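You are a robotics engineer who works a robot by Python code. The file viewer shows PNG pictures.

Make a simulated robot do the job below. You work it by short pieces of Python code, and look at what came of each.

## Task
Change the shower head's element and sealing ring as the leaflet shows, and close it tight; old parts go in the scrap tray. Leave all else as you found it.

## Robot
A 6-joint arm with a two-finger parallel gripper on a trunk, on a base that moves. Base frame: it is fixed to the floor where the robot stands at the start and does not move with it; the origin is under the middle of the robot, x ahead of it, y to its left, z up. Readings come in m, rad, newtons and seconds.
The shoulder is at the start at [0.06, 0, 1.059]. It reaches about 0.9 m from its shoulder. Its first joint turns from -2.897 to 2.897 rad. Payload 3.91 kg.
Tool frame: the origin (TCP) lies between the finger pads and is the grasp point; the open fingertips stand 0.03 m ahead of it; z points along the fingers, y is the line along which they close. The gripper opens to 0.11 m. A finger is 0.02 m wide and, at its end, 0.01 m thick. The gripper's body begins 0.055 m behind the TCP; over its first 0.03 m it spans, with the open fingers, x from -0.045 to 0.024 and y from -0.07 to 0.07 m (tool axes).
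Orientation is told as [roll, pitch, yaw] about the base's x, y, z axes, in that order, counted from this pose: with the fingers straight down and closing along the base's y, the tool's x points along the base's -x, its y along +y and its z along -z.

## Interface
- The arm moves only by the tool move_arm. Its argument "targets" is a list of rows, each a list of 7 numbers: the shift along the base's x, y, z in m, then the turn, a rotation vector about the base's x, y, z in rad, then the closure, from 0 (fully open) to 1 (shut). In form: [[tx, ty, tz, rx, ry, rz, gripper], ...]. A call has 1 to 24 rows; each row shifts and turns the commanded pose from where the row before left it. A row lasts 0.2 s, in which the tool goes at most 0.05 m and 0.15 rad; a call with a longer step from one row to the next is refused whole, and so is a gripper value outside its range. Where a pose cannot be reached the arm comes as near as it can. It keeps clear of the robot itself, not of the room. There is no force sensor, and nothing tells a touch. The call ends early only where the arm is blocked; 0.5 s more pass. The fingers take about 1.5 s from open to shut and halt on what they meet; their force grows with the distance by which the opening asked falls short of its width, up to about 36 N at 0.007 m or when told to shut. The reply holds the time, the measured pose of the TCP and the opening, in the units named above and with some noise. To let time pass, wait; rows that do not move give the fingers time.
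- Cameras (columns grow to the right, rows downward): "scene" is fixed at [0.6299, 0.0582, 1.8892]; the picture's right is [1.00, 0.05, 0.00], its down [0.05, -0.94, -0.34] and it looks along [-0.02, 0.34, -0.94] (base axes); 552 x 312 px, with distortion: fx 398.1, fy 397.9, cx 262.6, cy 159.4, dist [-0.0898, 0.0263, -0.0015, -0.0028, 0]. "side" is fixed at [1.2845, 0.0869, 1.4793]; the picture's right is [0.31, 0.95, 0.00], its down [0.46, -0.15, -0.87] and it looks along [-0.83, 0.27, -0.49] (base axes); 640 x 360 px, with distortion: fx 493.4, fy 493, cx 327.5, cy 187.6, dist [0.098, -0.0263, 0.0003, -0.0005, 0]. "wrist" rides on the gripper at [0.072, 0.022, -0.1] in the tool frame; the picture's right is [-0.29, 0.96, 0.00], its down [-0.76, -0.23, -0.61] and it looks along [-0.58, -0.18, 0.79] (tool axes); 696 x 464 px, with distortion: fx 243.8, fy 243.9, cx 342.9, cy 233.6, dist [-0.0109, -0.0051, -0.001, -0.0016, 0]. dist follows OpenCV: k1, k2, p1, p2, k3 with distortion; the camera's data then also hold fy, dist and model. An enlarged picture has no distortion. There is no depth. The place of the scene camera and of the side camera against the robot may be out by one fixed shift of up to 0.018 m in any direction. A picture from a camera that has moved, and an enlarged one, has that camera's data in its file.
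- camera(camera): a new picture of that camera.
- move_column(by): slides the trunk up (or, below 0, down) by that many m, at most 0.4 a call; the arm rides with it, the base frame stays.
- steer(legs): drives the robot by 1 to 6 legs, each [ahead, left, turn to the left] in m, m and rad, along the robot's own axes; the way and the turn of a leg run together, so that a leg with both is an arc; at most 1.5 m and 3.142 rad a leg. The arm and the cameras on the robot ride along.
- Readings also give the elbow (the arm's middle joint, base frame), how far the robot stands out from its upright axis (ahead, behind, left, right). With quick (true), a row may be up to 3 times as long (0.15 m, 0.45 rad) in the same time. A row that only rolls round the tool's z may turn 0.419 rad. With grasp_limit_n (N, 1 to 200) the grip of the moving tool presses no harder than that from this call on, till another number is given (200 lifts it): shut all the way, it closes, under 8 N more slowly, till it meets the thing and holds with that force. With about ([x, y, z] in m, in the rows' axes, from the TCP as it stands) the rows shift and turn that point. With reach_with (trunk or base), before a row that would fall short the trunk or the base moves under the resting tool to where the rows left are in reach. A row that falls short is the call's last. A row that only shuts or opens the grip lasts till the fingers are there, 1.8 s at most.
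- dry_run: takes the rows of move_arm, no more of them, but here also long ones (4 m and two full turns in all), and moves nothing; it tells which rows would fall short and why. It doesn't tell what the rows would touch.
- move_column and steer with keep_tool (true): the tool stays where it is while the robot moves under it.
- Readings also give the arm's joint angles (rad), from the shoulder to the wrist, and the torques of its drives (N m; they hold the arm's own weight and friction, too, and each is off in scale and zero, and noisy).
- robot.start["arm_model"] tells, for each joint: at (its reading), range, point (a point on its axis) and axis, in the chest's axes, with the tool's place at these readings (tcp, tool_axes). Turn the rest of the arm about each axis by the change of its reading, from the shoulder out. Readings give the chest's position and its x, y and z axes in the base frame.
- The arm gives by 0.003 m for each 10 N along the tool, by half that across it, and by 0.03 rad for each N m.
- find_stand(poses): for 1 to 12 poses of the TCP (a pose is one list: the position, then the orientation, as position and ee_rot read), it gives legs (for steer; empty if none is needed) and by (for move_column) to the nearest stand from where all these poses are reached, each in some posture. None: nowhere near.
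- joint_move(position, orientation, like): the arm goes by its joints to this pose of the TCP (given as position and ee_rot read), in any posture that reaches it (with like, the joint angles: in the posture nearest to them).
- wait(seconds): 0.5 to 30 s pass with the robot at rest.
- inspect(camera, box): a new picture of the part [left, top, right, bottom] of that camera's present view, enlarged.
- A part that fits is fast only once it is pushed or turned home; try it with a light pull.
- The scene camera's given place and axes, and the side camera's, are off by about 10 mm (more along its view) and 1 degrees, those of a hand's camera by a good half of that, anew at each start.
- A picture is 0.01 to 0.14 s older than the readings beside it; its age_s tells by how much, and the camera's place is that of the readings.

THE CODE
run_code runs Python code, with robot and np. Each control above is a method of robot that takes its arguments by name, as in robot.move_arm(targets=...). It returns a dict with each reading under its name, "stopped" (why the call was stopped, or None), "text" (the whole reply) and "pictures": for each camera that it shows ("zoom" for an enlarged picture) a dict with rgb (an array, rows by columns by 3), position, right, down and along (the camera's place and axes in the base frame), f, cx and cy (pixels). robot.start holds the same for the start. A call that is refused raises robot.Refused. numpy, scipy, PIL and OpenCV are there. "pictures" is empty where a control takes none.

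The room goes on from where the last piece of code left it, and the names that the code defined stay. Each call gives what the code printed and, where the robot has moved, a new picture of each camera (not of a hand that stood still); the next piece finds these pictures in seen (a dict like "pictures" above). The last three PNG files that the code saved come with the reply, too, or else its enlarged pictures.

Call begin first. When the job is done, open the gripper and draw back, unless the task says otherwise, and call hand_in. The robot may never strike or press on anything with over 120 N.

Request:
begin()

```text
The code runs in /workdir/runs/start0.
clock: 0.0
position: [0.3504, -0.0672, 1.2082]
ee_rot: [0.001, -0.001, 0.001]
gripper_width: 0.1099
joint angles: [0.23, -0.026, 0.0, 1.534, 0.0, 1.634, -0.23]
joint torques: [-0.33, -5.53, 0.01, -7.12, 0.04, 0.07, -0.05]
elbow: [0.0199, 0.0102, 1.422]
trunk travel left (down, up): [-0.499, 0.091]
robot x, y, heading: [-0.0008, -0.0009, -0.002]
stands out: [0.397, 0.296, 0.296, 0.296]
chest position: [-0.0006, -0.0, 1.0588]
chest axes: [[1.0, 0.0, -0.0001], [0.0, 1.0, -0.0004], [0.0001, 0.0004, 1.0]]
at 0 s; pictures: scene, wrist, side
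```

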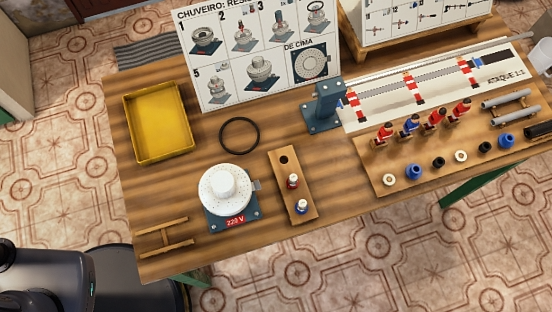

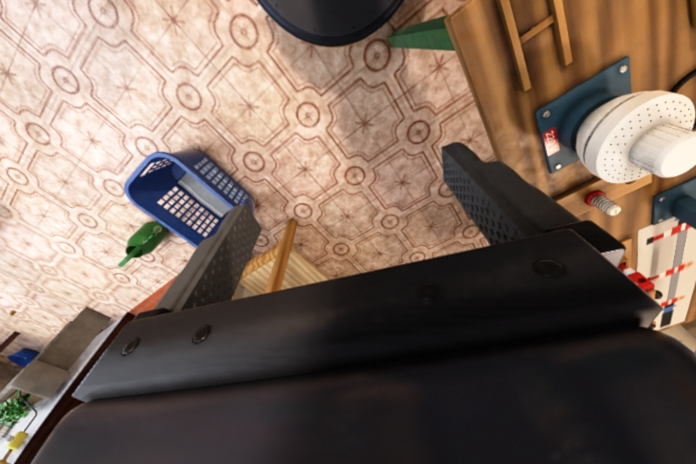

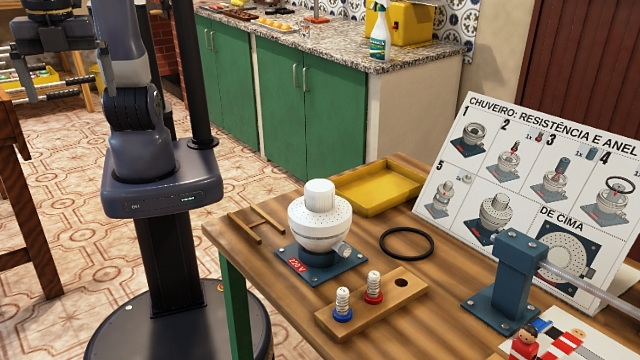

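```python
from PIL import Image
import cv2
def save(p,name):
    Image.fromarray(np.asarray(p['rgb']).astype(np.uint8)).save(name)
print(robot.start.keys())
print(robot.start['arm_model'])
r=robot.inspect(camera='side',box=[410,85,640,315]); save(r['pictures']['zoom'],'a.png')
print(r['pictures']['zoom'].keys())
r=robot.inspect(camera='scene',box=[165,0,345,120]); save(r['pictures']['zoom'],'b.png')
r=robot.inspect(camera='side',box=[260,165,440,345]); save(r['pictures']['zoom'],'c.png')
```

```text
dict_keys(['stopped', 'text', 'clock', 'position', 'ee_rot', 'gripper_width', 'joint angles', 'joint torques', 'elbow', 'trunk travel left (down, up)', 'robot x, y, heading', 'stands out', 'chest position', 'chest axes', 'pictures', 'arm_model'])
{'at': [0.22986, -0.02531, 0.0, 1.53397, 0.0, 1.6331, -0.23003], 'range': [[-2.86234, 2.86234], [-1.46608, 2.05949], [0.0, 0.0], [0.03491, 2.6529], [-2.86234, 2.86234], [-2.00713, 2.00713], [-3.00197, 3.00197]], 'point': [[0.0599, -0.0003, -0.1655], [0.0599, -0.0004, 0.0002], [0.0572, 0.0002, 0.1093], [0.0217, 0.0084, 0.3633], [0.128, -0.0165, 0.34], [0.35, -0.0685, 0.3542], [0.35, -0.0684, 0.2842]], 'axis': [[0.0001, 0.0004, -1.0], [0.2279, 0.9737, 0.0004], [0.0, 0.0, 0.0], [0.2279, 0.9737, 0.0004], [0.9718, -0.2275, 0.0622], [0.2279, 0.9737, 0.0003], [0.0001, 0.0003, -1.0]], 'slides': [False, False, False, False, False, False, False], 'tcp': [0.3501, -0.0684, 0.1492], 'tool_axes': [[-1.0, 0.0, -0.0001], [0.0, 1.0, 0.0003], [0.0001, 0.0003, -1.0]]}
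dict_keys(['position', 'right', 'down', 'along', 'f', 'cx', 'cy', 'age_s', 'rgb'])
at 0 s; pictures: a.png, b.png, c.png
```

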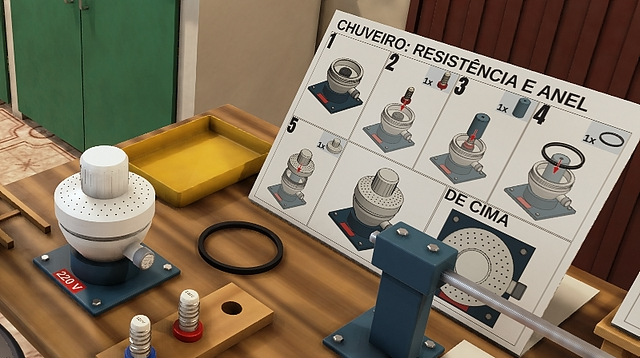

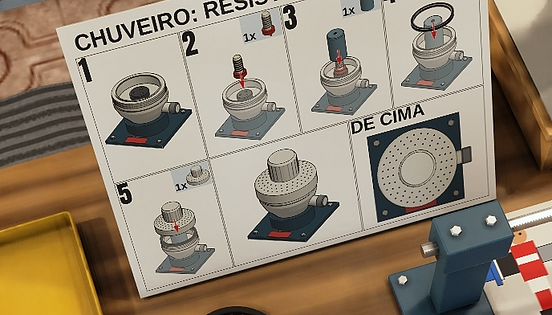

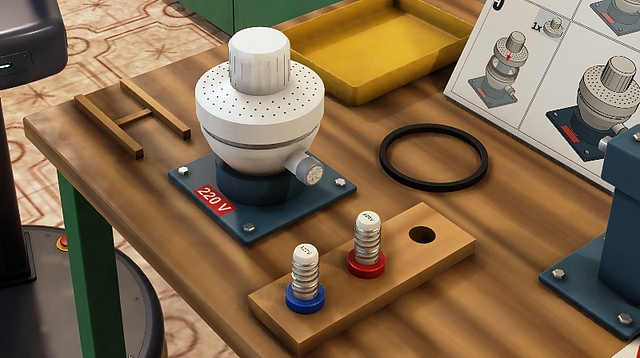

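```python
r=robot.inspect(camera='side',box=[440,95,560,185]); save(r['pictures']['zoom'],'a.png')
r=robot.inspect(camera='side',box=[525,125,640,235]); save(r['pictures']['zoom'],'b.png')
r=robot.inspect(camera='side',box=[412,155,532,255]); save(r['pictures']['zoom'],'c.png')
print(r['pictures']['zoom']['rgb'].shape)
```

```text
(358, 640, 3)
at 0 s; pictures: a.png, b.png, c.png
```

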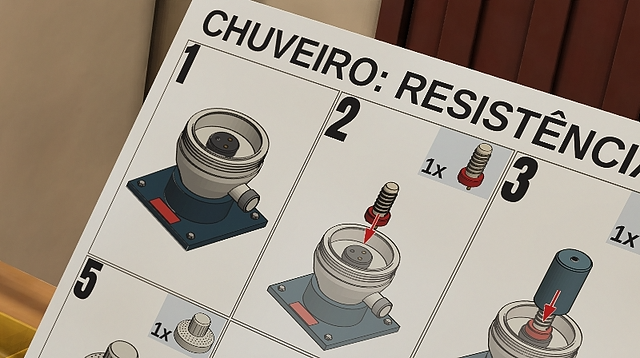

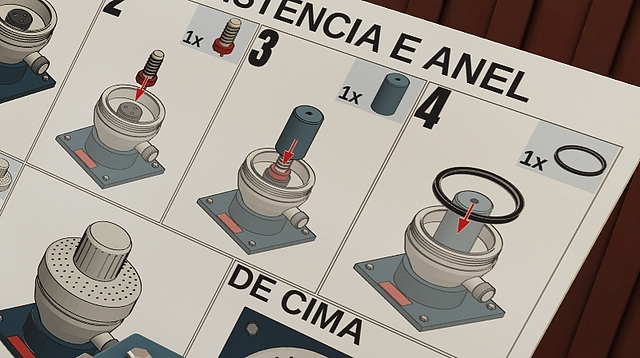

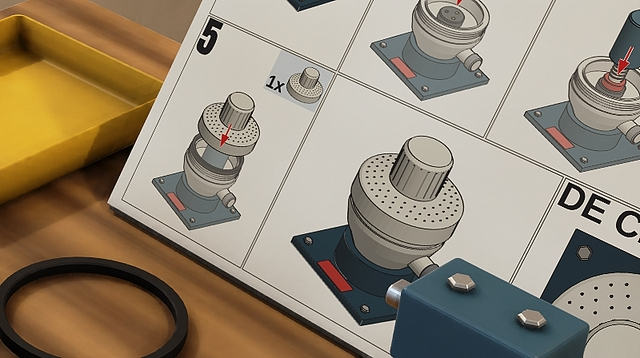

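```python
r=robot.inspect(camera='side',box=[310,260,420,335]); save(r['pictures']['zoom'],'a.png')
r=robot.inspect(camera='scene',box=[125,135,335,270]); save(r['pictures']['zoom'],'b.png')
r=robot.inspect(camera='side',box=[265,170,385,295]); save(r['pictures']['zoom'],'c.png')
```

```text
at 0 s; pictures: a.png, b.png, c.png
```

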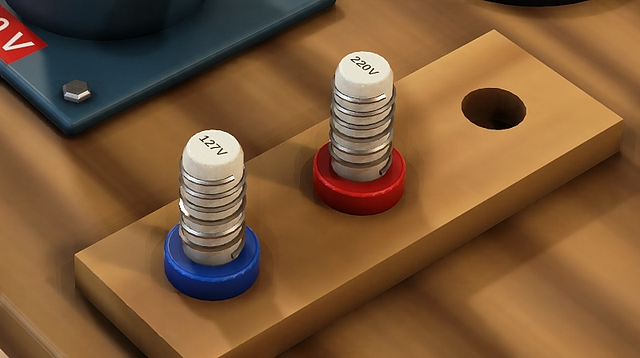

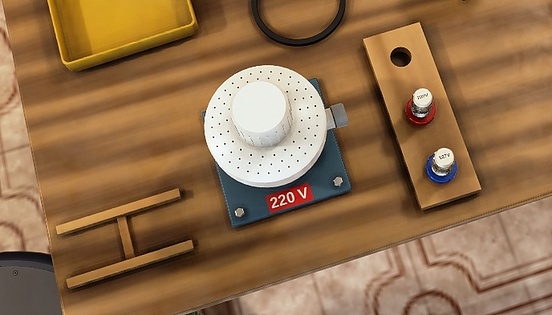

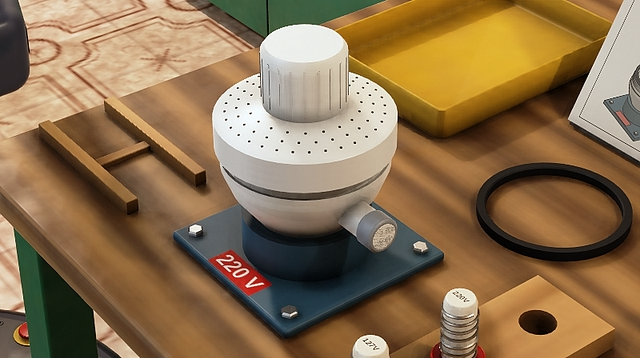

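```python
from scipy.spatial.transform import Rotation as Rot
np.set_printoptions(precision=4,suppress=True)
S=robot.start['pictures']
for k in S: print(k,{a:b for a,b in S[k].items() if a!='rgb'})
def KD(p):
    K=np.array([[p['f'],0,p['cx']],[0,p.get('fy',p['f']),p['cy']],[0,0,1.]])
    D=np.array(p.get('dist',[0,0,0,0,0]),float)
    return K,D
def Rc(p): return np.array([p['right'],p['down'],p['along']],float)
def ray(p,uv):
    K,D=KD(p)
    n=cv2.undistortPoints(np.array([[uv]],float),K,D)[0,0]
    d=Rc(p).T@np.array([n[0],n[1],1.]); return np.array(p['position'],float),d/np.linalg.norm(d)
def onz(p,uv,z):
    o,d=ray(p,uv); return o+d*(z-o[2])/d[2]
def proj(p,X):
    X=np.atleast_2d(np.array(X,float)); K,D=KD(p)
    Y=(X-np.array(p['position']))@Rc(p).T
    return cv2.projectPoints(Y,np.zeros(3),np.zeros(3),K,D)[0][:,0]
def tri(obs):
    A=np.zeros((3,3));b=np.zeros(3);rs=[]
    for p,uv in obs:
        o,d=ray(p,uv);M=np.eye(3)-np.outer(d,d);A+=M;b+=M@o;rs.append((o,M))
    X=np.linalg.solve(A,b)
    return X,np.array([np.linalg.norm(M@(X-o)) for o,M in rs])
sc,sd=S['scene'],S['side']
for n,a,b in [('knob top',(223,182),(319,186)),('red top',(293,178),(374,275)),('blue top',(302,204),(342,291)),('hole',(284,159.5),(401,282)),('ring',(239.5,135.5),(406.5,243)),('table corner',(141,284),(202,225)),('bolt FL',(214,227),(282.5,250)),('bolt FR',(255,214),(314.5,279))]:
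    print(n,*tri([(sc,a),(sd,b)]))
```

```text
scene {'position': array([0.6299, 0.0582, 1.8892]), 'right': array([0.9987, 0.0515, 0.    ]), 'down': array([ 0.0483, -0.9375, -0.3445]), 'along': array([-0.0177,  0.3441, -0.9388]), 'f': 398.1, 'cx': 262.6, 'cy': 159.4, 'fy': 397.9, 'dist': array([-0.0898,  0.0263, -0.0015, -0.0028,  0.    ]), 'model': 'radial', 'age_s': 0.078}
wrist {'position': array([ 0.278 , -0.0446,  1.3073]), 'right': array([ 0.2906,  0.9569, -0.0007]), 'down': array([ 0.7594, -0.2302,  0.6085]), 'along': array([ 0.5822, -0.1773, -0.7935]), 'f': 243.8, 'cx': 342.9, 'cy': 233.6, 'fy': 243.9, 'dist': array([-0.0109, -0.0051, -0.001 , -0.0016,  0.    ]), 'model': 'radial', 'age_s': 0.038}
side {'position': array([1.2845, 0.0869, 1.4793]), 'right': array([0.3133, 0.9497, 0.    ]), 'down': array([ 0.4627, -0.1527, -0.8733]), 'along': array([-0.8293,  0.2736, -0.4872]), 'f': 493.4, 'cx': 327.5, 'cy': 187.6, 'fy': 493.0, 'dist': array([ 0.098 , -0.0263,  0.0003, -0.0005,  0.    ]), 'model': 'radial', 'age_s': 0.092}
knob top [0.5292 0.3155 1.041 ] [0.0043 0.0043]
red top [0.6905 0.3613 0.9483] [0.0033 0.0033]
blue top [0.7139 0.2959 0.9508] [0.0036 0.0036]
hole [0.6684 0.4261 0.8994] [0.0024 0.0024]
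ring [0.5446 0.4978 0.8835] [0.004 0.004]
table corner [0.328  0.099  0.8736] [0.0122 0.0122]
bolt FL [0.4986 0.2441 0.8911] [0.0079 0.0079]
bolt FR [0.5999 0.2816 0.8883] [0.0059 0.0059]
at 0 s; pictures: none, as the robot has not moved
```

```python
w=S['wrist']
for n,uv,z in [('basket',(190,195),0.1),('basket r',(255,235),0.1),('stool',(290,222),0.45),('stool',(290,222),0.8),('stool',(290,250),0.45),('leg',(390,40),0),('base',(330,45),0.25)]:
    print(n,onz(w,uv,z))
for n,uv in [('tray1',(123,96)),('tray2',(175,80)),('tray3',(195,146)),('tray4',(139,164)),('H',(163,238)),('corner',(141,284)),('corner2',(102,77)),('edge',(552,143)),('leaf1',(203,113)),('leaf2',(340,75))]:
    print(n,onz(sc,uv,0.885))
poses=[[0.53,0.315,1.03,0,0,0.5],[0.69,0.36,0.93,0,0,0.5],[0.69,0.36,1.1,0,0,0.5],[0.545,0.5,0.9,0,0,0.5],[0.35,0.5,0.95,0,0,0.5],[0.38,0.2,0.95,0,0,0.5]]
print(robot.find_stand(poses=poses)['text'])
r=robot.inspect(camera='wrist',box=[100,120,400,320]); save(r['pictures']['zoom'],'a.png')
r=robot.inspect(camera='side',box=[0,0,320,360]); save(r['pictures']['zoom'],'b.png')
```

```text
basket [ 0.6572 -1.0521  0.1   ]
basket r [ 1.0148 -0.8451  0.1   ]
stool [ 0.7817 -0.4344  0.45  ]
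stool [ 0.5761 -0.2753  0.8   ]
stool [ 0.9278 -0.5008  0.45  ]
leg [0.3102 0.1539 0.    ]
base [ 0.2582 -0.0849  0.25  ]
tray1 [0.1991 0.6    0.885 ]
tray2 [0.3433 0.6595 0.885 ]
tray3 [0.4251 0.4556 0.885 ]
tray4 [0.2794 0.3958 0.885 ]
H [0.371 0.202 0.885]
corner [0.3313 0.0865 0.885 ]
corner2 [0.1244 0.6606 0.885 ]
edge [1.4388 0.5181 0.885 ]
leaf1 [0.4365 0.5565 0.885 ]
leaf2 [0.8248 0.7018 0.885 ]
legs: [[0.6, -0.075, 0.0], [0.0, 0.0, 1.047]]
by: -0.1
at 0 s; pictures: scene, wrist, side, a.png, b.png
```

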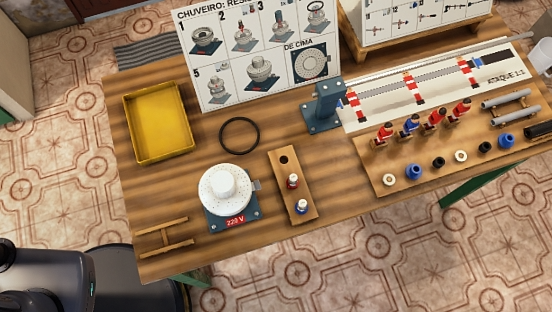

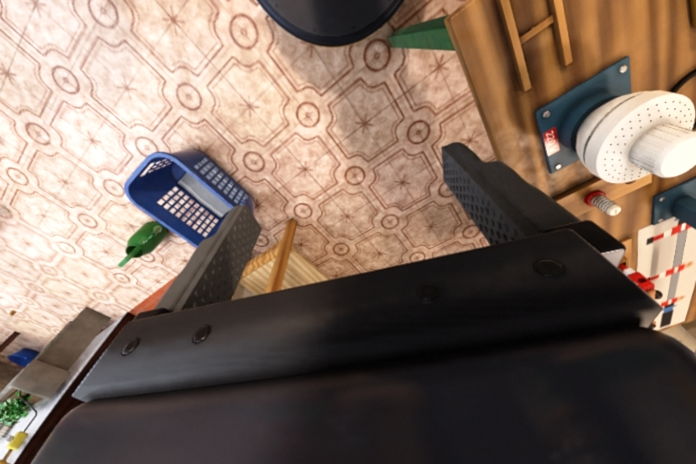

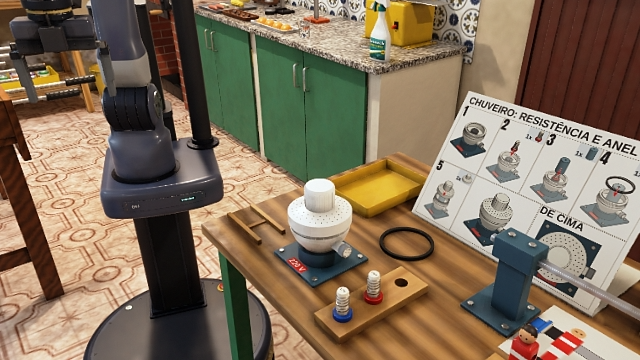

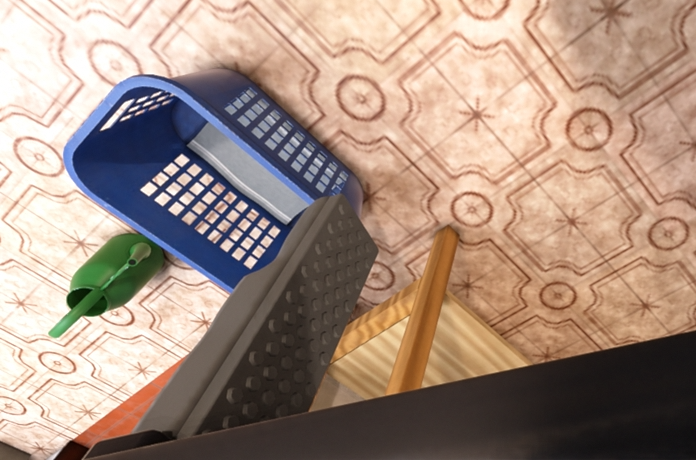

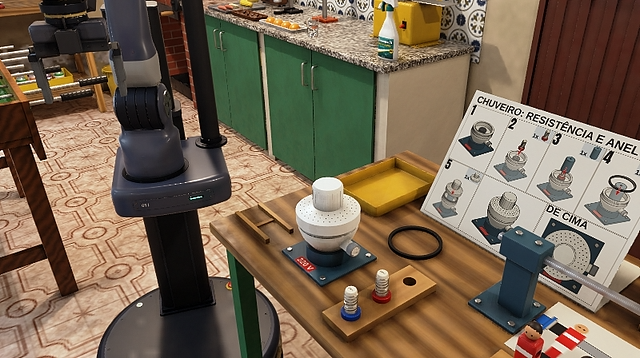

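```python
print('foos leg',onz(sd,(54,297),0),'foos corner',onz(sd,(12,98),0.85), onz(sd,(12,98),0.8))
print('stool foot',onz(w,(292,220),0),'basket',onz(w,(255,215),0),onz(w,(200,152),0.0),onz(w,(165,152),0.3))
print('table leg', onz(w,(390,35),0),onz(w,(390,46),0), onz(sc,(207,287),0), onz(sc,(440,203),0))
print('chest', tri([(sc,(92,262)),(sd,(222,185))]))
```

```text
foos leg [-0.6835 -0.5045  0.    ] foos corner [-0.7954 -0.4509  0.85  ] [-0.9607 -0.4936  0.8   ]
stool foot [ 1.0354 -0.62    0.    ] basket [ 0.9314 -0.8304  0.    ] [ 0.4837 -0.9129  0.    ] [ 0.3931 -0.8541  0.3   ]
table leg [0.2937 0.157  0.    ] [0.3304 0.1501 0.    ] [0.3733 0.117  0.    ] [1.4863 0.5651 0.    ]
chest (array([0.207 , 0.1517, 0.9001]), array([0.0218, 0.0218]))
at 0 s; pictures: none, as the robot has not moved
```

```python
r=robot.steer(legs=[[0.05,-0.27,0],[0.53,0,0],[0,0,1.66]])
print(r['text'])
```

```text
clock: 8.5
position: [0.619, 0.0819, 1.2078]
ee_rot: [-0.001, 0.0, 1.653]
gripper_width: 0.1099
joint angles: [0.23, -0.024, 0.0, 1.534, -0.002, 1.632, -0.23]
joint torques: [0.03, -5.61, -0.02, -7.05, 0.06, 0.05, -0.07]
elbow: [0.5673, -0.2538, 1.4242]
trunk travel left (down, up): [-0.499, 0.091]
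robot x, y, heading: [0.5792, -0.2694, 1.654]
stands out: [0.397, 0.296, 0.296, 0.296]
chest position: [0.5804, -0.273, 1.0592]
chest axes: [[-0.0839, 0.9965, -0.0001], [-0.9965, -0.0839, -0.0004], [-0.0004, 0.0, 1.0]]
at 8 s; pictures: scene, wrist, side
```

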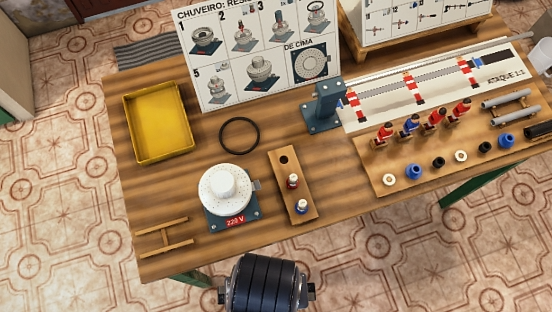

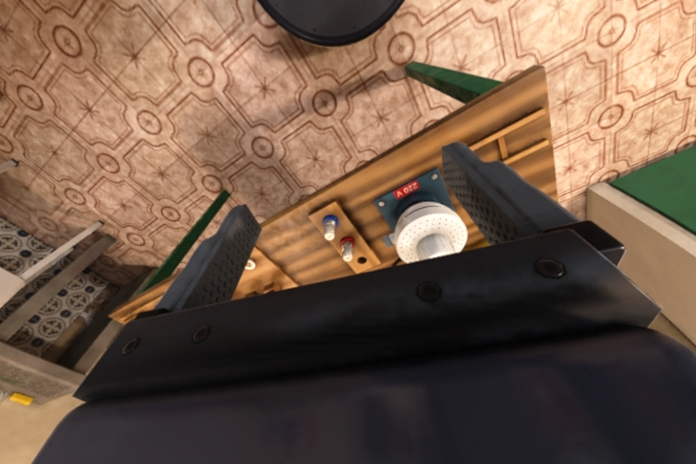

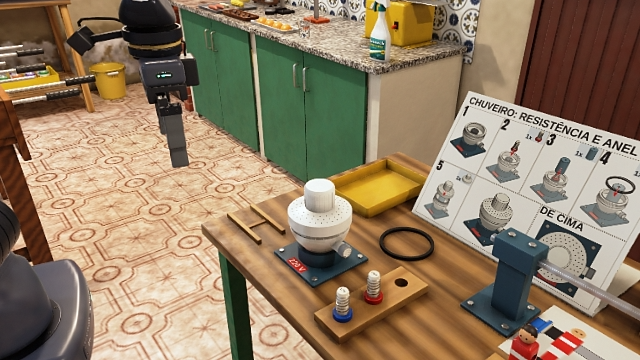

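```python
w2=seen['wrist']
print('leg',onz(w2,(407,64),0),onz(w2,(408,76),0),onz(w2,(414,62),0))
print('corner',onz(w2,(544,66),0.88),tri([(w2,(544,67)),(w,(446,16))]))
print('red',tri([(w2,(348,255)),(w,(614,210))]))
print('edge',onz(w2,(260,224),0.88))
r=robot.steer(legs=[[0.13,0.0,0]])
print(r['text'])
```

```text
leg [0.3357 0.124  0.    ] [0.334  0.1707 0.    ] [0.3049 0.123  0.    ]
corner [0.3163 0.0896 0.88  ] (array([0.286 , 0.1043, 0.8385]), array([0.0056, 0.0056]))
red (array([0.6682, 0.3833, 0.9066]), array([0.0092, 0.0092]))
edge [0.8402 0.2673 0.88  ]
clock: 9.8
position: [0.6067, 0.211, 1.2071]
ee_rot: [-0.001, 0.0, 1.653]
gripper_width: 0.1099
joint angles: [0.23, -0.026, 0.0, 1.534, 0.0, 1.634, -0.23]
joint torques: [-0.78, -4.82, -0.03, -7.22, 0.03, -0.02, -0.01]
elbow: [0.5593, -0.1189, 1.4217]
trunk travel left (down, up): [-0.499, 0.091]
robot x, y, heading: [0.5652, -0.1439, 1.657]
stands out: [0.395, 0.296, 0.296, 0.296]
chest position: [0.569, -0.1425, 1.0593]
chest axes: [[-0.0837, 0.9965, 0.0006], [-0.9965, -0.0837, -0.0004], [-0.0004, -0.0006, 1.0]]
at 10 s; pictures: scene, wrist, side
```

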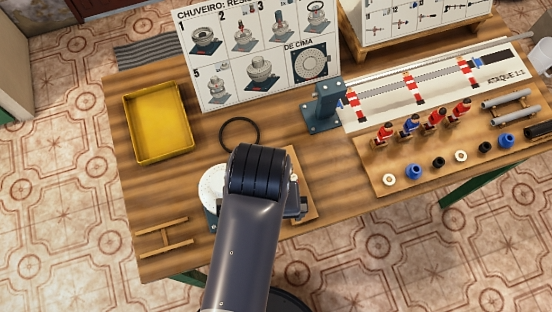

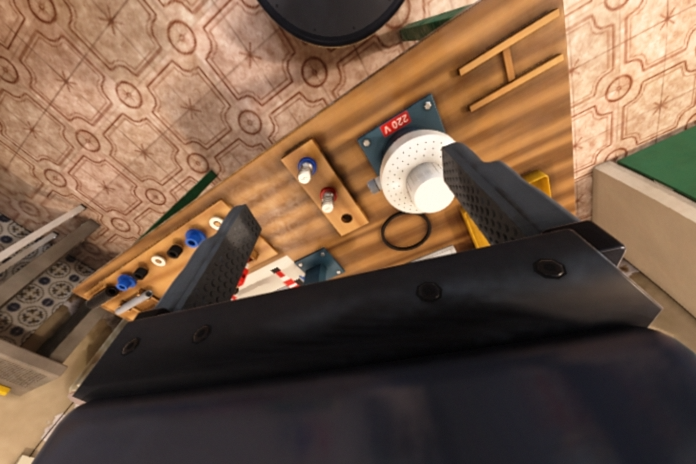

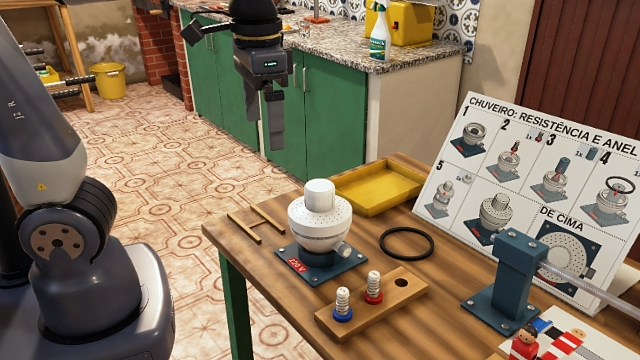

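```python
R0=np.diag([-1.,1,-1])
def Rof(e): return Rot.from_euler('xyz',e).as_matrix()@R0
def Eof(R): return Rot.from_matrix(R@R0).as_euler('xyz')
def Ry_(yaw): return Rof([0,0,yaw])
last=r
cmd={'p':np.array(r['position']),'R':Rof(r['ee_rot']),'g':0.0}
def brief(r):
    print('t',r['clock'],'p',np.array(r['position']),'e',np.array(r['ee_rot']),'w',r['gripper_width'],'q',np.array(r['joint angles']),'stop',r['stopped'])
def rows_to(p,R,g,step=0.04,astep=0.14,p0=None,R_0=None):
    p0=cmd['p'] if p0 is None else p0; R_0=cmd['R'] if R_0 is None else R_0
    d=np.array(p)-p0; rv=Rot.from_matrix(R@R_0.T).as_rotvec()
    n=max(1,int(np.ceil(max(np.linalg.norm(d)/step,np.linalg.norm(rv)/astep)-1e-9)))
    return [list(d/n)+list(rv/n)+[g]]*n
def run(rows,quiet=False,**kw):
    global last
    for i in range(0,len(rows),24):
        ch=[[float(x) for x in q] for q in rows[i:i+24]]
        r=robot.move_arm(targets=ch,**kw); last=r
        for q in ch:
            cmd['p']=cmd['p']+np.array(q[:3]); cmd['R']=Rot.from_rotvec(q[3:6]).as_matrix()@cmd['R']; cmd['g']=q[6]
        if r['stopped']:
            print('STOPPED',r['text']); cmd['p']=np.array(r['position']); cmd['R']=Rof(r['ee_rot']); break
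    if not quiet: brief(r)
    return r
def go(p=None,yaw=None,g=None,R=None,step=0.04,astep=0.14,quiet=False,**kw):
    p=cmd['p'] if p is None else np.array(p,float)
    if R is None: R=cmd['R'] if yaw is None else Ry_(yaw)
    g=cmd['g'] if g is None else g
    return run(rows_to(p,R,g,step,astep),quiet,**kw)
def grip(g,**kw): return run([[0,0,0,0,0,0,g]],**kw)
def gw(w): return 1-w/0.11
r=go([0.53,0.315,1.15],yaw=1.657)
print(r['text']); print(r['pictures'].keys())
```

```text
t 11.7 p [0.5311 0.3161 1.1511] e [0.    0.    1.653] w 0.1099 q [ 0.002  0.267  0.     1.398  0.     1.477 -0.002] stop None
clock: 11.7
position: [0.5311, 0.3161, 1.1511]
ee_rot: [0.0, 0.0, 1.653]
gripper_width: 0.1099
joint angles: [0.002, 0.267, 0.0, 1.398, 0.0, 1.477, -0.002]
joint torques: [0.06, -10.96, -0.03, -6.92, 0.04, 0.09, -0.08]
elbow: [0.5574, -0.0149, 1.4175]
joints allow a turn about the tool's z of: [2.967, -2.967]
trunk travel left (down, up): [-0.499, 0.091]
robot x, y, heading: [0.5652, -0.1437, 1.657]
stands out: [0.504, 0.296, 0.296, 0.296]
chest position: [0.5677, -0.1411, 1.0595]
chest axes: [[-0.0837, 0.9965, -0.0004], [-0.9965, -0.0837, -0.0005], [-0.0005, 0.0004, 1.0]]
dict_keys([])
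at 12 s; pictures: scene, wrist, side
```

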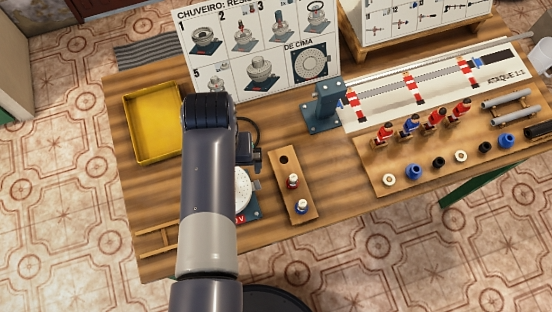

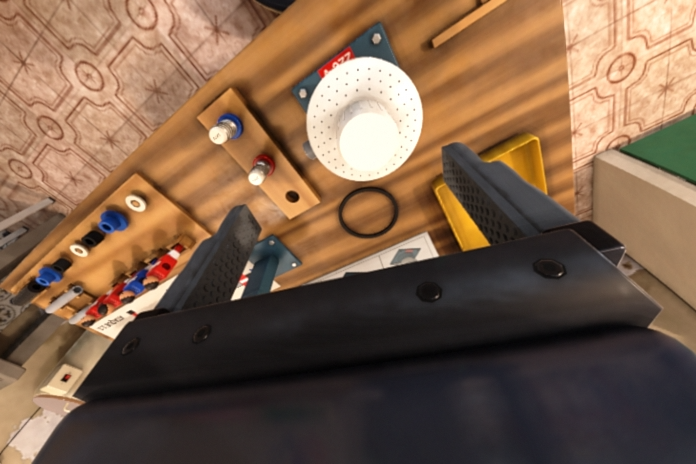

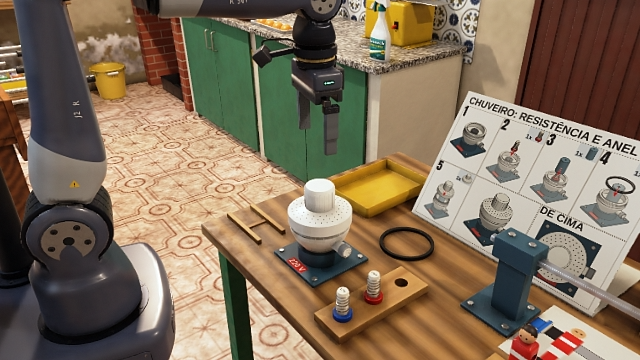

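```python
import time
t=time.time()
rs=[robot.camera(camera='wrist') for i in range(6)]
print(time.time()-t, rs[0]['text'])
for r in rs:
    p=r['pictures']['wrist']; print(r.get('position'),r.get('ee_rot'),p['position'],p['right'],p['along'])
t=time.time()
r=robot.inspect(camera='wrist',box=[280,20,460,200]); z=r['pictures']['zoom']; save(z,'a.png'); print(time.time()-t,{a:b for a,b in z.items() if a!='rgb'})
```

```text
5.5357325077056885 taken
None None [0.5153 0.2436 1.2516] [-0.9779  0.2092 -0.0005] [ 0.1275  0.5943 -0.7941]
None None [0.5153 0.2436 1.2516] [-0.9779  0.2092 -0.0005] [ 0.1275  0.5943 -0.7941]
None None [0.5153 0.2436 1.2516] [-0.9779  0.2092 -0.0005] [ 0.1275  0.5943 -0.7941]
None None [0.5153 0.2436 1.2516] [-0.9779  0.2092 -0.0005] [ 0.1275  0.5943 -0.7941]
None None [0.5153 0.2436 1.2516] [-0.9779  0.2092 -0.0005] [ 0.1275  0.5943 -0.7941]
None None [0.5153 0.2436 1.2516] [-0.9779  0.2092 -0.0005] [ 0.1275  0.5943 -0.7941]
1.0917351245880127 {'position': array([0.5153, 0.2436, 1.2516]), 'right': array([-0.9779,  0.2092, -0.0005]), 'down': array([0.1658, 0.7766, 0.6078]), 'along': array([ 0.1275,  0.5943, -0.7941]), 'f': 611.5, 'cx': 277.3, 'cy': 543.8, 'age_s': 0.045}
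at 12 s; pictures: a.png
```

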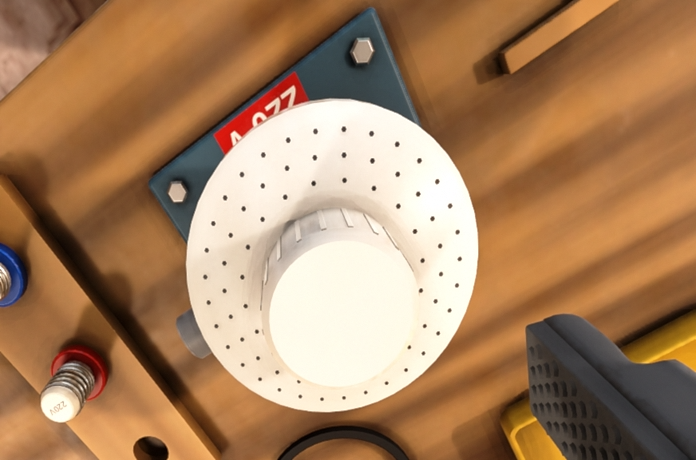

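```python
def mount(r,p):
    R=Rof(r['ee_rot']); return R.T@(np.array(p['position'])-np.array(r['position'])), R.T@Rc(p).T
for i in range(4):
    r=robot.wait(seconds=0.5); p=robot.camera(camera='wrist')['pictures']['wrist']
    print(r['position'],r['ee_rot'],p['position'],p['along'],mount(r,p)[0], r['chest position'], r['joint angles'])
```

```text
[0.5311, 0.3162, 1.1511] [-0.001, 0.0, 1.653] [0.5153 0.2437 1.2516] [ 0.1276  0.5942 -0.7941] [ 0.071   0.0216 -0.1005] [0.5677, -0.1411, 1.0595] [0.002, 0.267, 0.0, 1.398, 0.0, 1.477, -0.002]
[0.531, 0.3162, 1.1511] [-0.001, 0.0, 1.653] [0.5153 0.2437 1.2516] [ 0.1276  0.5942 -0.7942] [ 0.071   0.0215 -0.1005] [0.5677, -0.1411, 1.0595] [0.002, 0.267, 0.0, 1.398, 0.0, 1.477, -0.002]
[0.531, 0.3162, 1.1511] [-0.001, 0.0, 1.653] [0.5153 0.2437 1.2516] [ 0.1276  0.5942 -0.7942] [ 0.071   0.0215 -0.1005] [0.5677, -0.1411, 1.0595] [0.002, 0.267, 0.0, 1.398, 0.0, 1.477, -0.002]
[0.531, 0.3162, 1.1511] [-0.001, 0.0, 1.653] [0.5153 0.2437 1.2516] [ 0.1276  0.5942 -0.7942] [ 0.071   0.0215 -0.1005] [0.5677, -0.1411, 1.0595] [0.002, 0.267, 0.0, 1.398, 0.0, 1.477, -0.002]
at 14 s; pictures: scene, wrist, side
```

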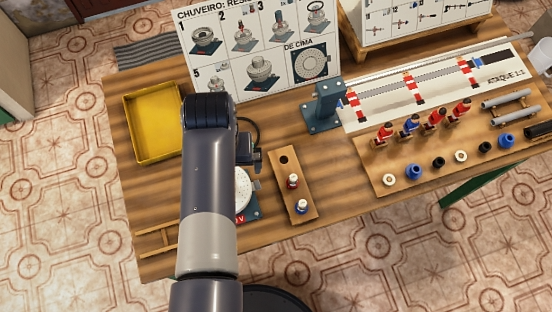

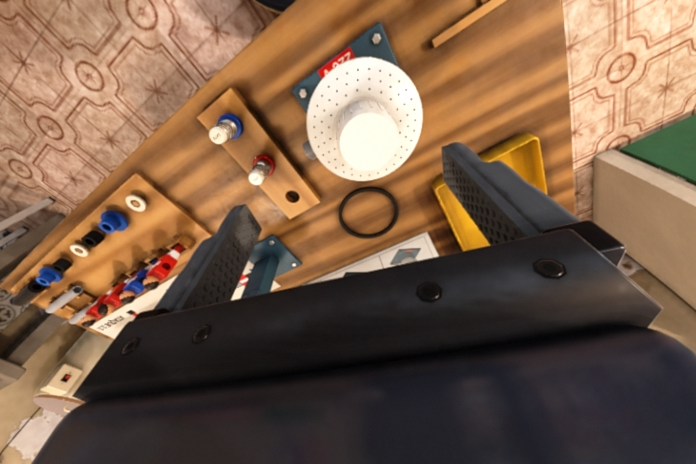

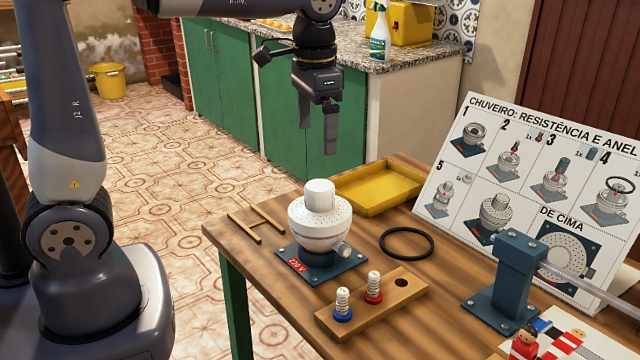

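```python
import pickle
CAL=[]
def zoom(cam,box): return robot.inspect(camera=cam,box=[int(round(b)) for b in box])['pictures']['zoom']
def zoomat(X,half=80,cam='wrist',p=None):
    if p is None: p=robot.camera(camera=cam)['pictures'][cam]
    u,v=proj(p,X)[0]; H,W=p['rgb'].shape[:2]; hx=half*W/H
    u=np.clip(u,hx,W-hx); v=np.clip(v,half,H-half)
    return zoom(cam,[u-hx,v-half,u+hx,v+half])
def calshot(X=(0.53,0.315,0.97),half=85):
    p=robot.camera(camera='wrist')['pictures']['wrist']; z=zoomat(X,half,p=p)
    CAL.append(dict(r={k:last[k] for k in ['position','ee_rot','joint angles','chest position','chest axes']},cmd=(cmd['p'].copy(),cmd['R'].copy()),p=p,z=z))
    print(np.array(last['position'])-cmd['p'],Rot.from_matrix(Rof(last['ee_rot'])@cmd['R'].T).as_rotvec(),mount(last,p)[0])
Y0=1.657
for pos,dy in [((0.53,0.315,1.12),0),((0.53,0.315,1.12),0.9),((0.53,0.315,1.12),1.8),((0.53,0.315,1.12),2.7),((0.53,0.315,1.12),0.0),((0.53,0.315,1.12),-0.9),((0.53,0.315,1.12),-1.8),((0.53,0.315,1.12),-2.7),((0.53,0.315,1.2),-1.4),((0.60,0.34,1.12),0),((0.46,0.36,1.14),0),((0.53,0.25,1.12),0),((0.53,0.40,1.2),0.3)]:
    go(pos,yaw=Y0+dy,quiet=True); calshot()
save(CAL[2]['z'],'a.png');save(CAL[6]['z'],'b.png');save(CAL[9]['p'],'c.png')
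```

```text
[0.0008 0.0024 0.0012] [-0.0019 -0.0012 -0.004 ] [ 0.071   0.0197 -0.0994]
[0.0011 0.0004 0.0011] [-0.0033 -0.005   0.006 ] [ 0.0715  0.0204 -0.0998]
[0.0024 0.0027 0.0013] [-0.0035  0.001   0.0042] [ 0.071   0.0211 -0.0992]
[0.0015 0.0025 0.0012] [-0.0032  0.0001  0.0062] [ 0.0721  0.0214 -0.1009]
[0.0011 0.003  0.0009] [-0.0048 -0.0024  0.008 ] [ 0.0735  0.0217 -0.1006]
[0.0011 0.0022 0.001 ] [-0.0007  0.0007  0.001 ] [ 0.0718  0.0212 -0.1006]
[0.0012 0.0014 0.0014] [-0.0033 -0.0016  0.004 ] [ 0.0717  0.0225 -0.0999]
[0.0013 0.0019 0.001 ] [-0.0012 -0.0019  0.002 ] [ 0.0727  0.0213 -0.0998]
[0.0007 0.0015 0.0015] [ 0.0032 -0.0002  0.003 ] [ 0.0706  0.0231 -0.0996]
[0.0014 0.0023 0.0013] [-0.0012  0.0019  0.006 ] [ 0.0712  0.0223 -0.0996]
[0.     0.0012 0.0027] [-0.0007 -0.0031  0.003 ] [ 0.0696  0.0215 -0.0983]
[ 0.0011 -0.0001  0.0017] [0.0027 0.0032 0.001 ] [ 0.0702  0.0227 -0.0988]
[0.0006 0.0029 0.0005] [-0.0037 -0.0015  0.002 ] [ 0.0709  0.0199 -0.1001]
at 38 s; pictures: scene, wrist, side, a.png, b.png, c.png
```

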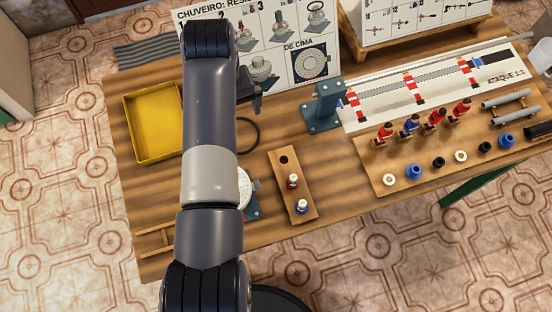

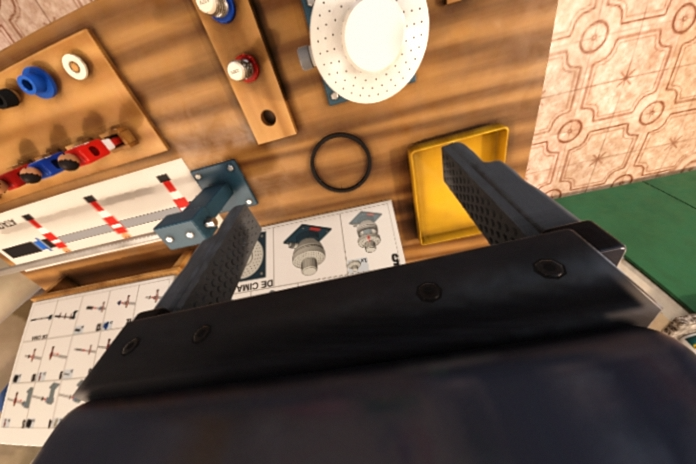

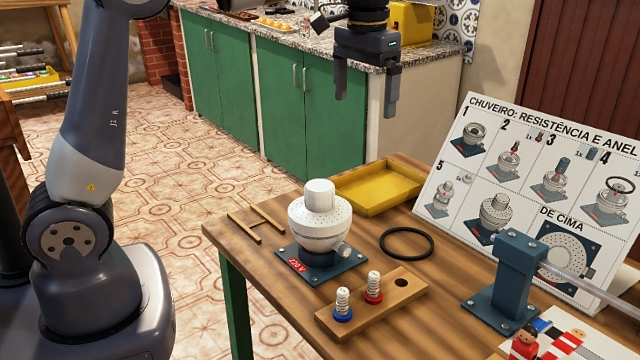

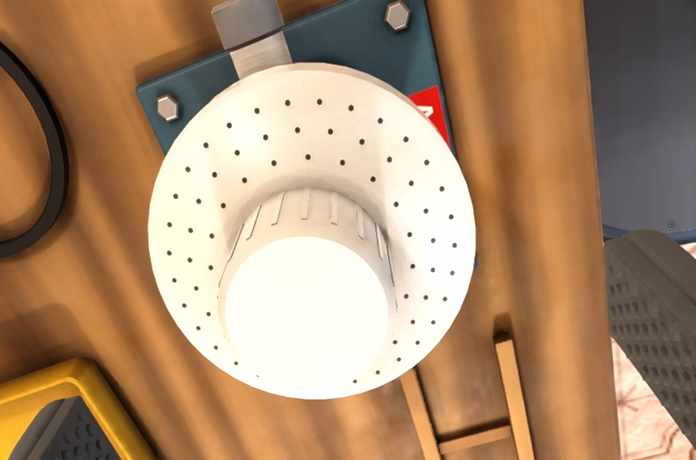

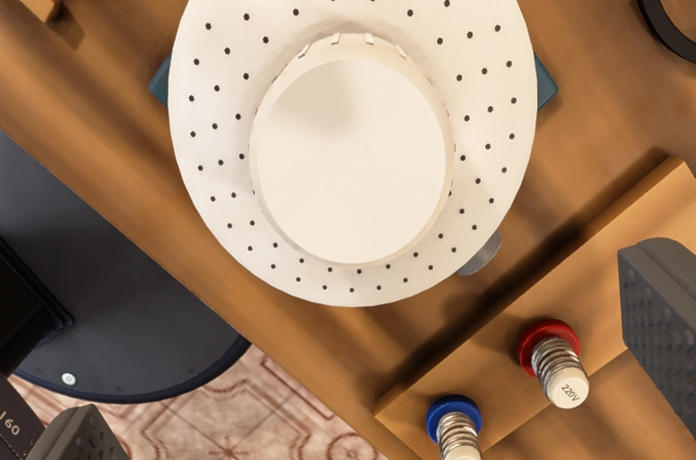

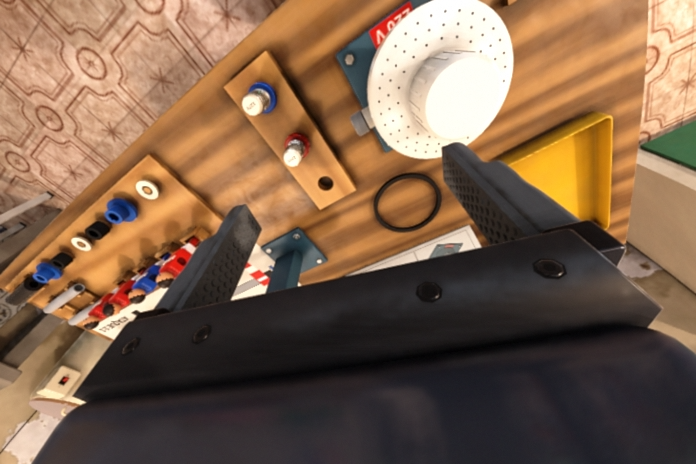

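```python
Ms=[mount(c['r'],c['p']) for c in CAL]
mt=np.mean([m[0] for m in Ms],0); mR=Rot.from_matrix([m[1] for m in Ms]).mean().as_matrix()
print(mt,mR.T)
def tcp_from_cam(p):
    R=Rc(p).T@mR.T; return np.array(p['position'])-R@mt,R
for c in CAL:
    t_,R_=tcp_from_cam(c['p']); print((t_-c['cmd'][0])*1000,Rot.from_matrix(R_@c['cmd'][1].T).as_rotvec())
def dots(p):
    g=cv2.cvtColor(np.asarray(p['rgb']).astype(np.uint8),cv2.COLOR_RGB2GRAY)
    bg=cv2.medianBlur(g,15).astype(float); d=(bg-g)/np.maximum(bg,1)
    hsv=cv2.cvtColor(cv2.medianBlur(np.asarray(p['rgb']).astype(np.uint8),15),cv2.COLOR_RGB2HSV)
    m=((d>0.25)&(bg>150)&(hsv[...,1]<60)).astype(np.uint8)
    n,lab,st,ce=cv2.connectedComponentsWithStats(m)
    out=[]
    for i in range(1,n):
        x,y,w_,h_,a=st[i]
        if 5<=a<=90 and max(w_,h_)<=13 and a>0.55*w_*h_ and max(w_,h_)<2.1*min(w_,h_) and x>2 and y>2 and x+w_<g.shape[1]-2 and y+h_<g.shape[0]-2:
            ww=np.clip(d[y-1:y+h_+1,x-1:x+w_+1]-0.08,0,None)
            if ww.max()<0.3: continue
            yy,xx=np.mgrid[y-1:y+h_+1,x-1:x+w_+1]; out.append([(ww*xx).sum()/ww.sum(),(ww*yy).sum()/ww.sum()])
    return np.array(out)
import matplotlib; matplotlib.use('Agg')
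```

```text
[ 0.0714  0.0214 -0.0997] [[-0.2897  0.9571  0.0005]
 [-0.7602 -0.2298 -0.6077]
 [-0.5815 -0.1764  0.7942]]
[2.4561 2.8399 0.7836] [-0.0025 -0.0006 -0.0037]
[1.7787 1.24   1.1876] [-0.0033 -0.0039  0.0043]
[2.112  3.0289 0.5946] [-0.0018 -0.001   0.0047]
[1.7612 2.9981 2.4384] [-0.0052 -0.0007  0.0055]
[0.8722 1.0212 1.8101] [-0.0035 -0.0004  0.0082]
[1.1458 1.5156 1.9183] [-0.0022 -0.0005  0.0003]
[1.0581 2.6809 1.564 ] [-0.0018 -0.0021  0.0054]
[0.6434 2.9375 1.1159] [-0.0011 -0.0037  0.0008]
[0.9501 3.1815 1.3311] [0.0012 0.0003 0.0037]
[0.5692 2.4608 1.1821] [-0.0008  0.001   0.0064]
[-0.0226  2.8001  1.1935] [-0.0017 -0.0038  0.0017]
[-0.1612  0.9393  0.8275] [0.0025 0.0011 0.0025]
[1.7557 3.8791 0.8737] [-0.0039 -0.0009  0.0029]
Traceback (most recent call last):
  File "code13", line 23, in <module>
    import matplotlib; matplotlib.use('Agg')
    ^^^^^^^^^^^^^^^^^
ModuleNotFoundError: No module named 'matplotlib'
at 38 s; pictures: none, as the robot has not moved
```

```python
img=np.full((900,900,3),255,np.uint8)
cols=[(255,0,0),(0,160,0),(0,0,255),(200,200,0),(200,0,200),(0,200,200),(0,0,0),(128,128,128),(255,128,0),(128,0,255),(0,100,100),(100,50,0),(255,150,150)]
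for i,c in enumerate(CAL):
    c['d']=dots(c['z']); P=np.array([onz(c['z'],u,1.0) for u in c['d']]); k=np.linalg.norm(P[:,:2]-[0.53,0.315],axis=1)<0.065
    c['d']=c['d'][k]; P=P[k]; print(i,len(P))
    if i in(0,4,9,11):
      for q in P: cv2.circle(img,(int(450+(q[0]-0.53)*6000),int(450-(q[1]-0.315)*6000)),4,cols[i],-1)
Image.fromarray(img).save('a.png')
im=np.asarray(CAL[0]['z']['rgb']).astype(np.uint8).copy()
for u in CAL[0]['d']: cv2.circle(im,(int(u[0]),int(u[1])),6,(255,0,0),1)
Image.fromarray(im).save('b.png')
```

```text
0 58
1 59
2 59
3 48
4 56
5 42
6 41
7 38
8 45
9 58
10 49
11 43
12 51
at 38 s; pictures: a.png, b.png
```

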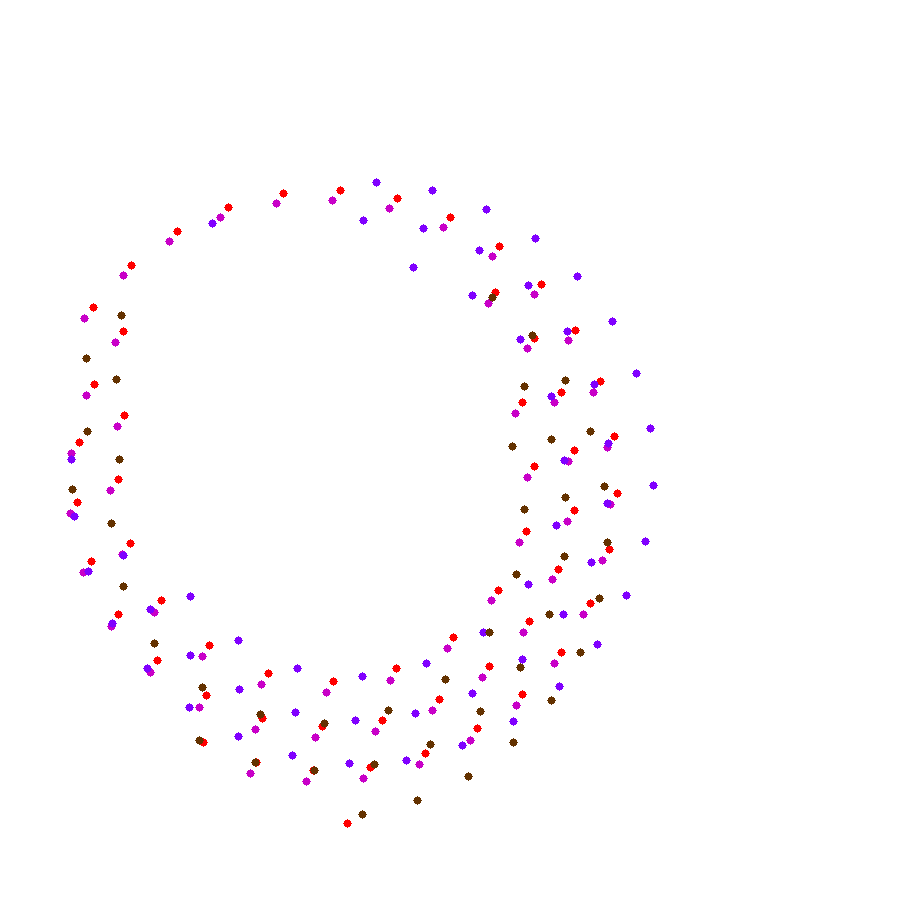

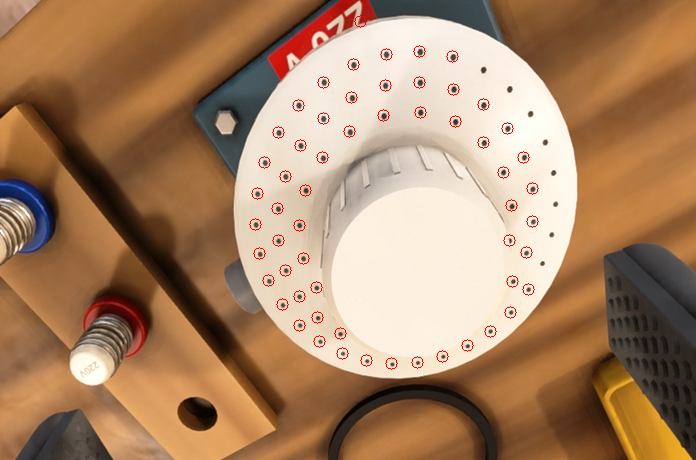

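```python
from scipy.optimize import least_squares
for c in CAL: c['d']=dots(c['z'])
def fitrings(c,z=0.995):
    P=np.array([onz(c['z'],u,z) for u in c['d']])[:,:2]
    best=None
    for cx in np.arange(0.495,0.535,0.001):
        for cy in np.arange(0.29,0.335,0.001):
            r=np.linalg.norm(P-[cx,cy],axis=1); r=r[(r>0.025)&(r<0.055)]
            s=np.exp(-((r[:,None]-r[None])/0.001)**2).sum()
            if best is None or s>best[0]: best=(s,cx,cy)
    ce=np.array(best[1:]); r=np.linalg.norm(P-ce,axis=1); a=np.arctan2(*(P-ce).T[::-1])
    return ce,r,a
for i,c in enumerate(CAL):
    ce,r,a=fitrings(c); c['ce'],c['rr'],c['aa']=ce,r,a
    k=(r>0.025)&(r<0.055); rs=np.sort(r[k]); gaps=np.where(np.diff(rs)>0.0025)[0]
    gr=np.split(rs,gaps+1); s=''
    for g in gr:
        if len(g)<4: continue
        kk=(r>=g[0])&(r<=g[-1]); sc_=[abs(np.exp(1j*n*a[kk]).mean()) for n in range(10,40)]; n=10+int(np.argmax(sc_))
        s+=' | r%.4f cnt%d n%d ph%.3f'%(g.mean(),len(g),n,np.angle(np.exp(1j*n*a[kk]).mean())/n)
    print(i,ce,s)
```

```text
0 [0.509 0.312]  | r0.0352 cnt13 n20 ph0.035 | r0.0426 cnt20 n26 ph0.106 | r0.0495 cnt32 n32 ph-0.047
1 [0.522 0.314]  | r0.0347 cnt11 n39 ph0.058 | r0.0424 cnt20 n26 ph0.107 | r0.0495 cnt28 n32 ph-0.044
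2 [0.527 0.328]  | r0.0347 cnt12 n39 ph0.031 | r0.0422 cnt19 n26 ph0.102 | r0.0494 cnt28 n32 ph-0.047
3 [0.52  0.335]  | r0.0450 cnt65 n34 ph0.055
4 [0.508 0.31 ]  | r0.0352 cnt13 n20 ph0.034 | r0.0426 cnt20 n26 ph0.106 | r0.0496 cnt32 n32 ph-0.046
5 [0.498 0.318]  | r0.0349 cnt12 n39 ph-0.071 | r0.0426 cnt21 n26 ph0.105 | r0.0497 cnt26 n32 ph-0.045
6 [0.497 0.333]  | r0.0353 cnt12 n20 ph0.036 | r0.0427 cnt20 n26 ph0.104 | r0.0496 cnt23 n32 ph-0.047
7 [0.507 0.335]  | r0.0442 cnt56 n29 ph0.084
8 [0.496 0.326]  | r0.0359 cnt16 n20 ph0.033 | r0.0434 cnt26 n26 ph0.108 | r0.0506 cnt29 n32 ph-0.043
9 [0.514 0.312]  | r0.0348 cnt13 n39 ph0.050 | r0.0423 cnt19 n26 ph0.106 | r0.0496 cnt26 n32 ph-0.045
10 [0.503 0.316]  | r0.0351 cnt13 n39 ph-0.054 | r0.0427 cnt22 n26 ph0.107 | r0.0498 cnt32 n32 ph-0.045
11 [0.508 0.305]  | r0.0345 cnt13 n19 ph0.114 | r0.0421 cnt19 n26 ph0.104 | r0.0493 cnt26 n32 ph-0.047
12 [0.514 0.318]  | r0.0362 cnt15 n20 ph0.036 | r0.0436 cnt18 n26 ph0.107 | r0.0508 cnt22 n32 ph-0.045
at 38 s; pictures: none, as the robot has not moved
```

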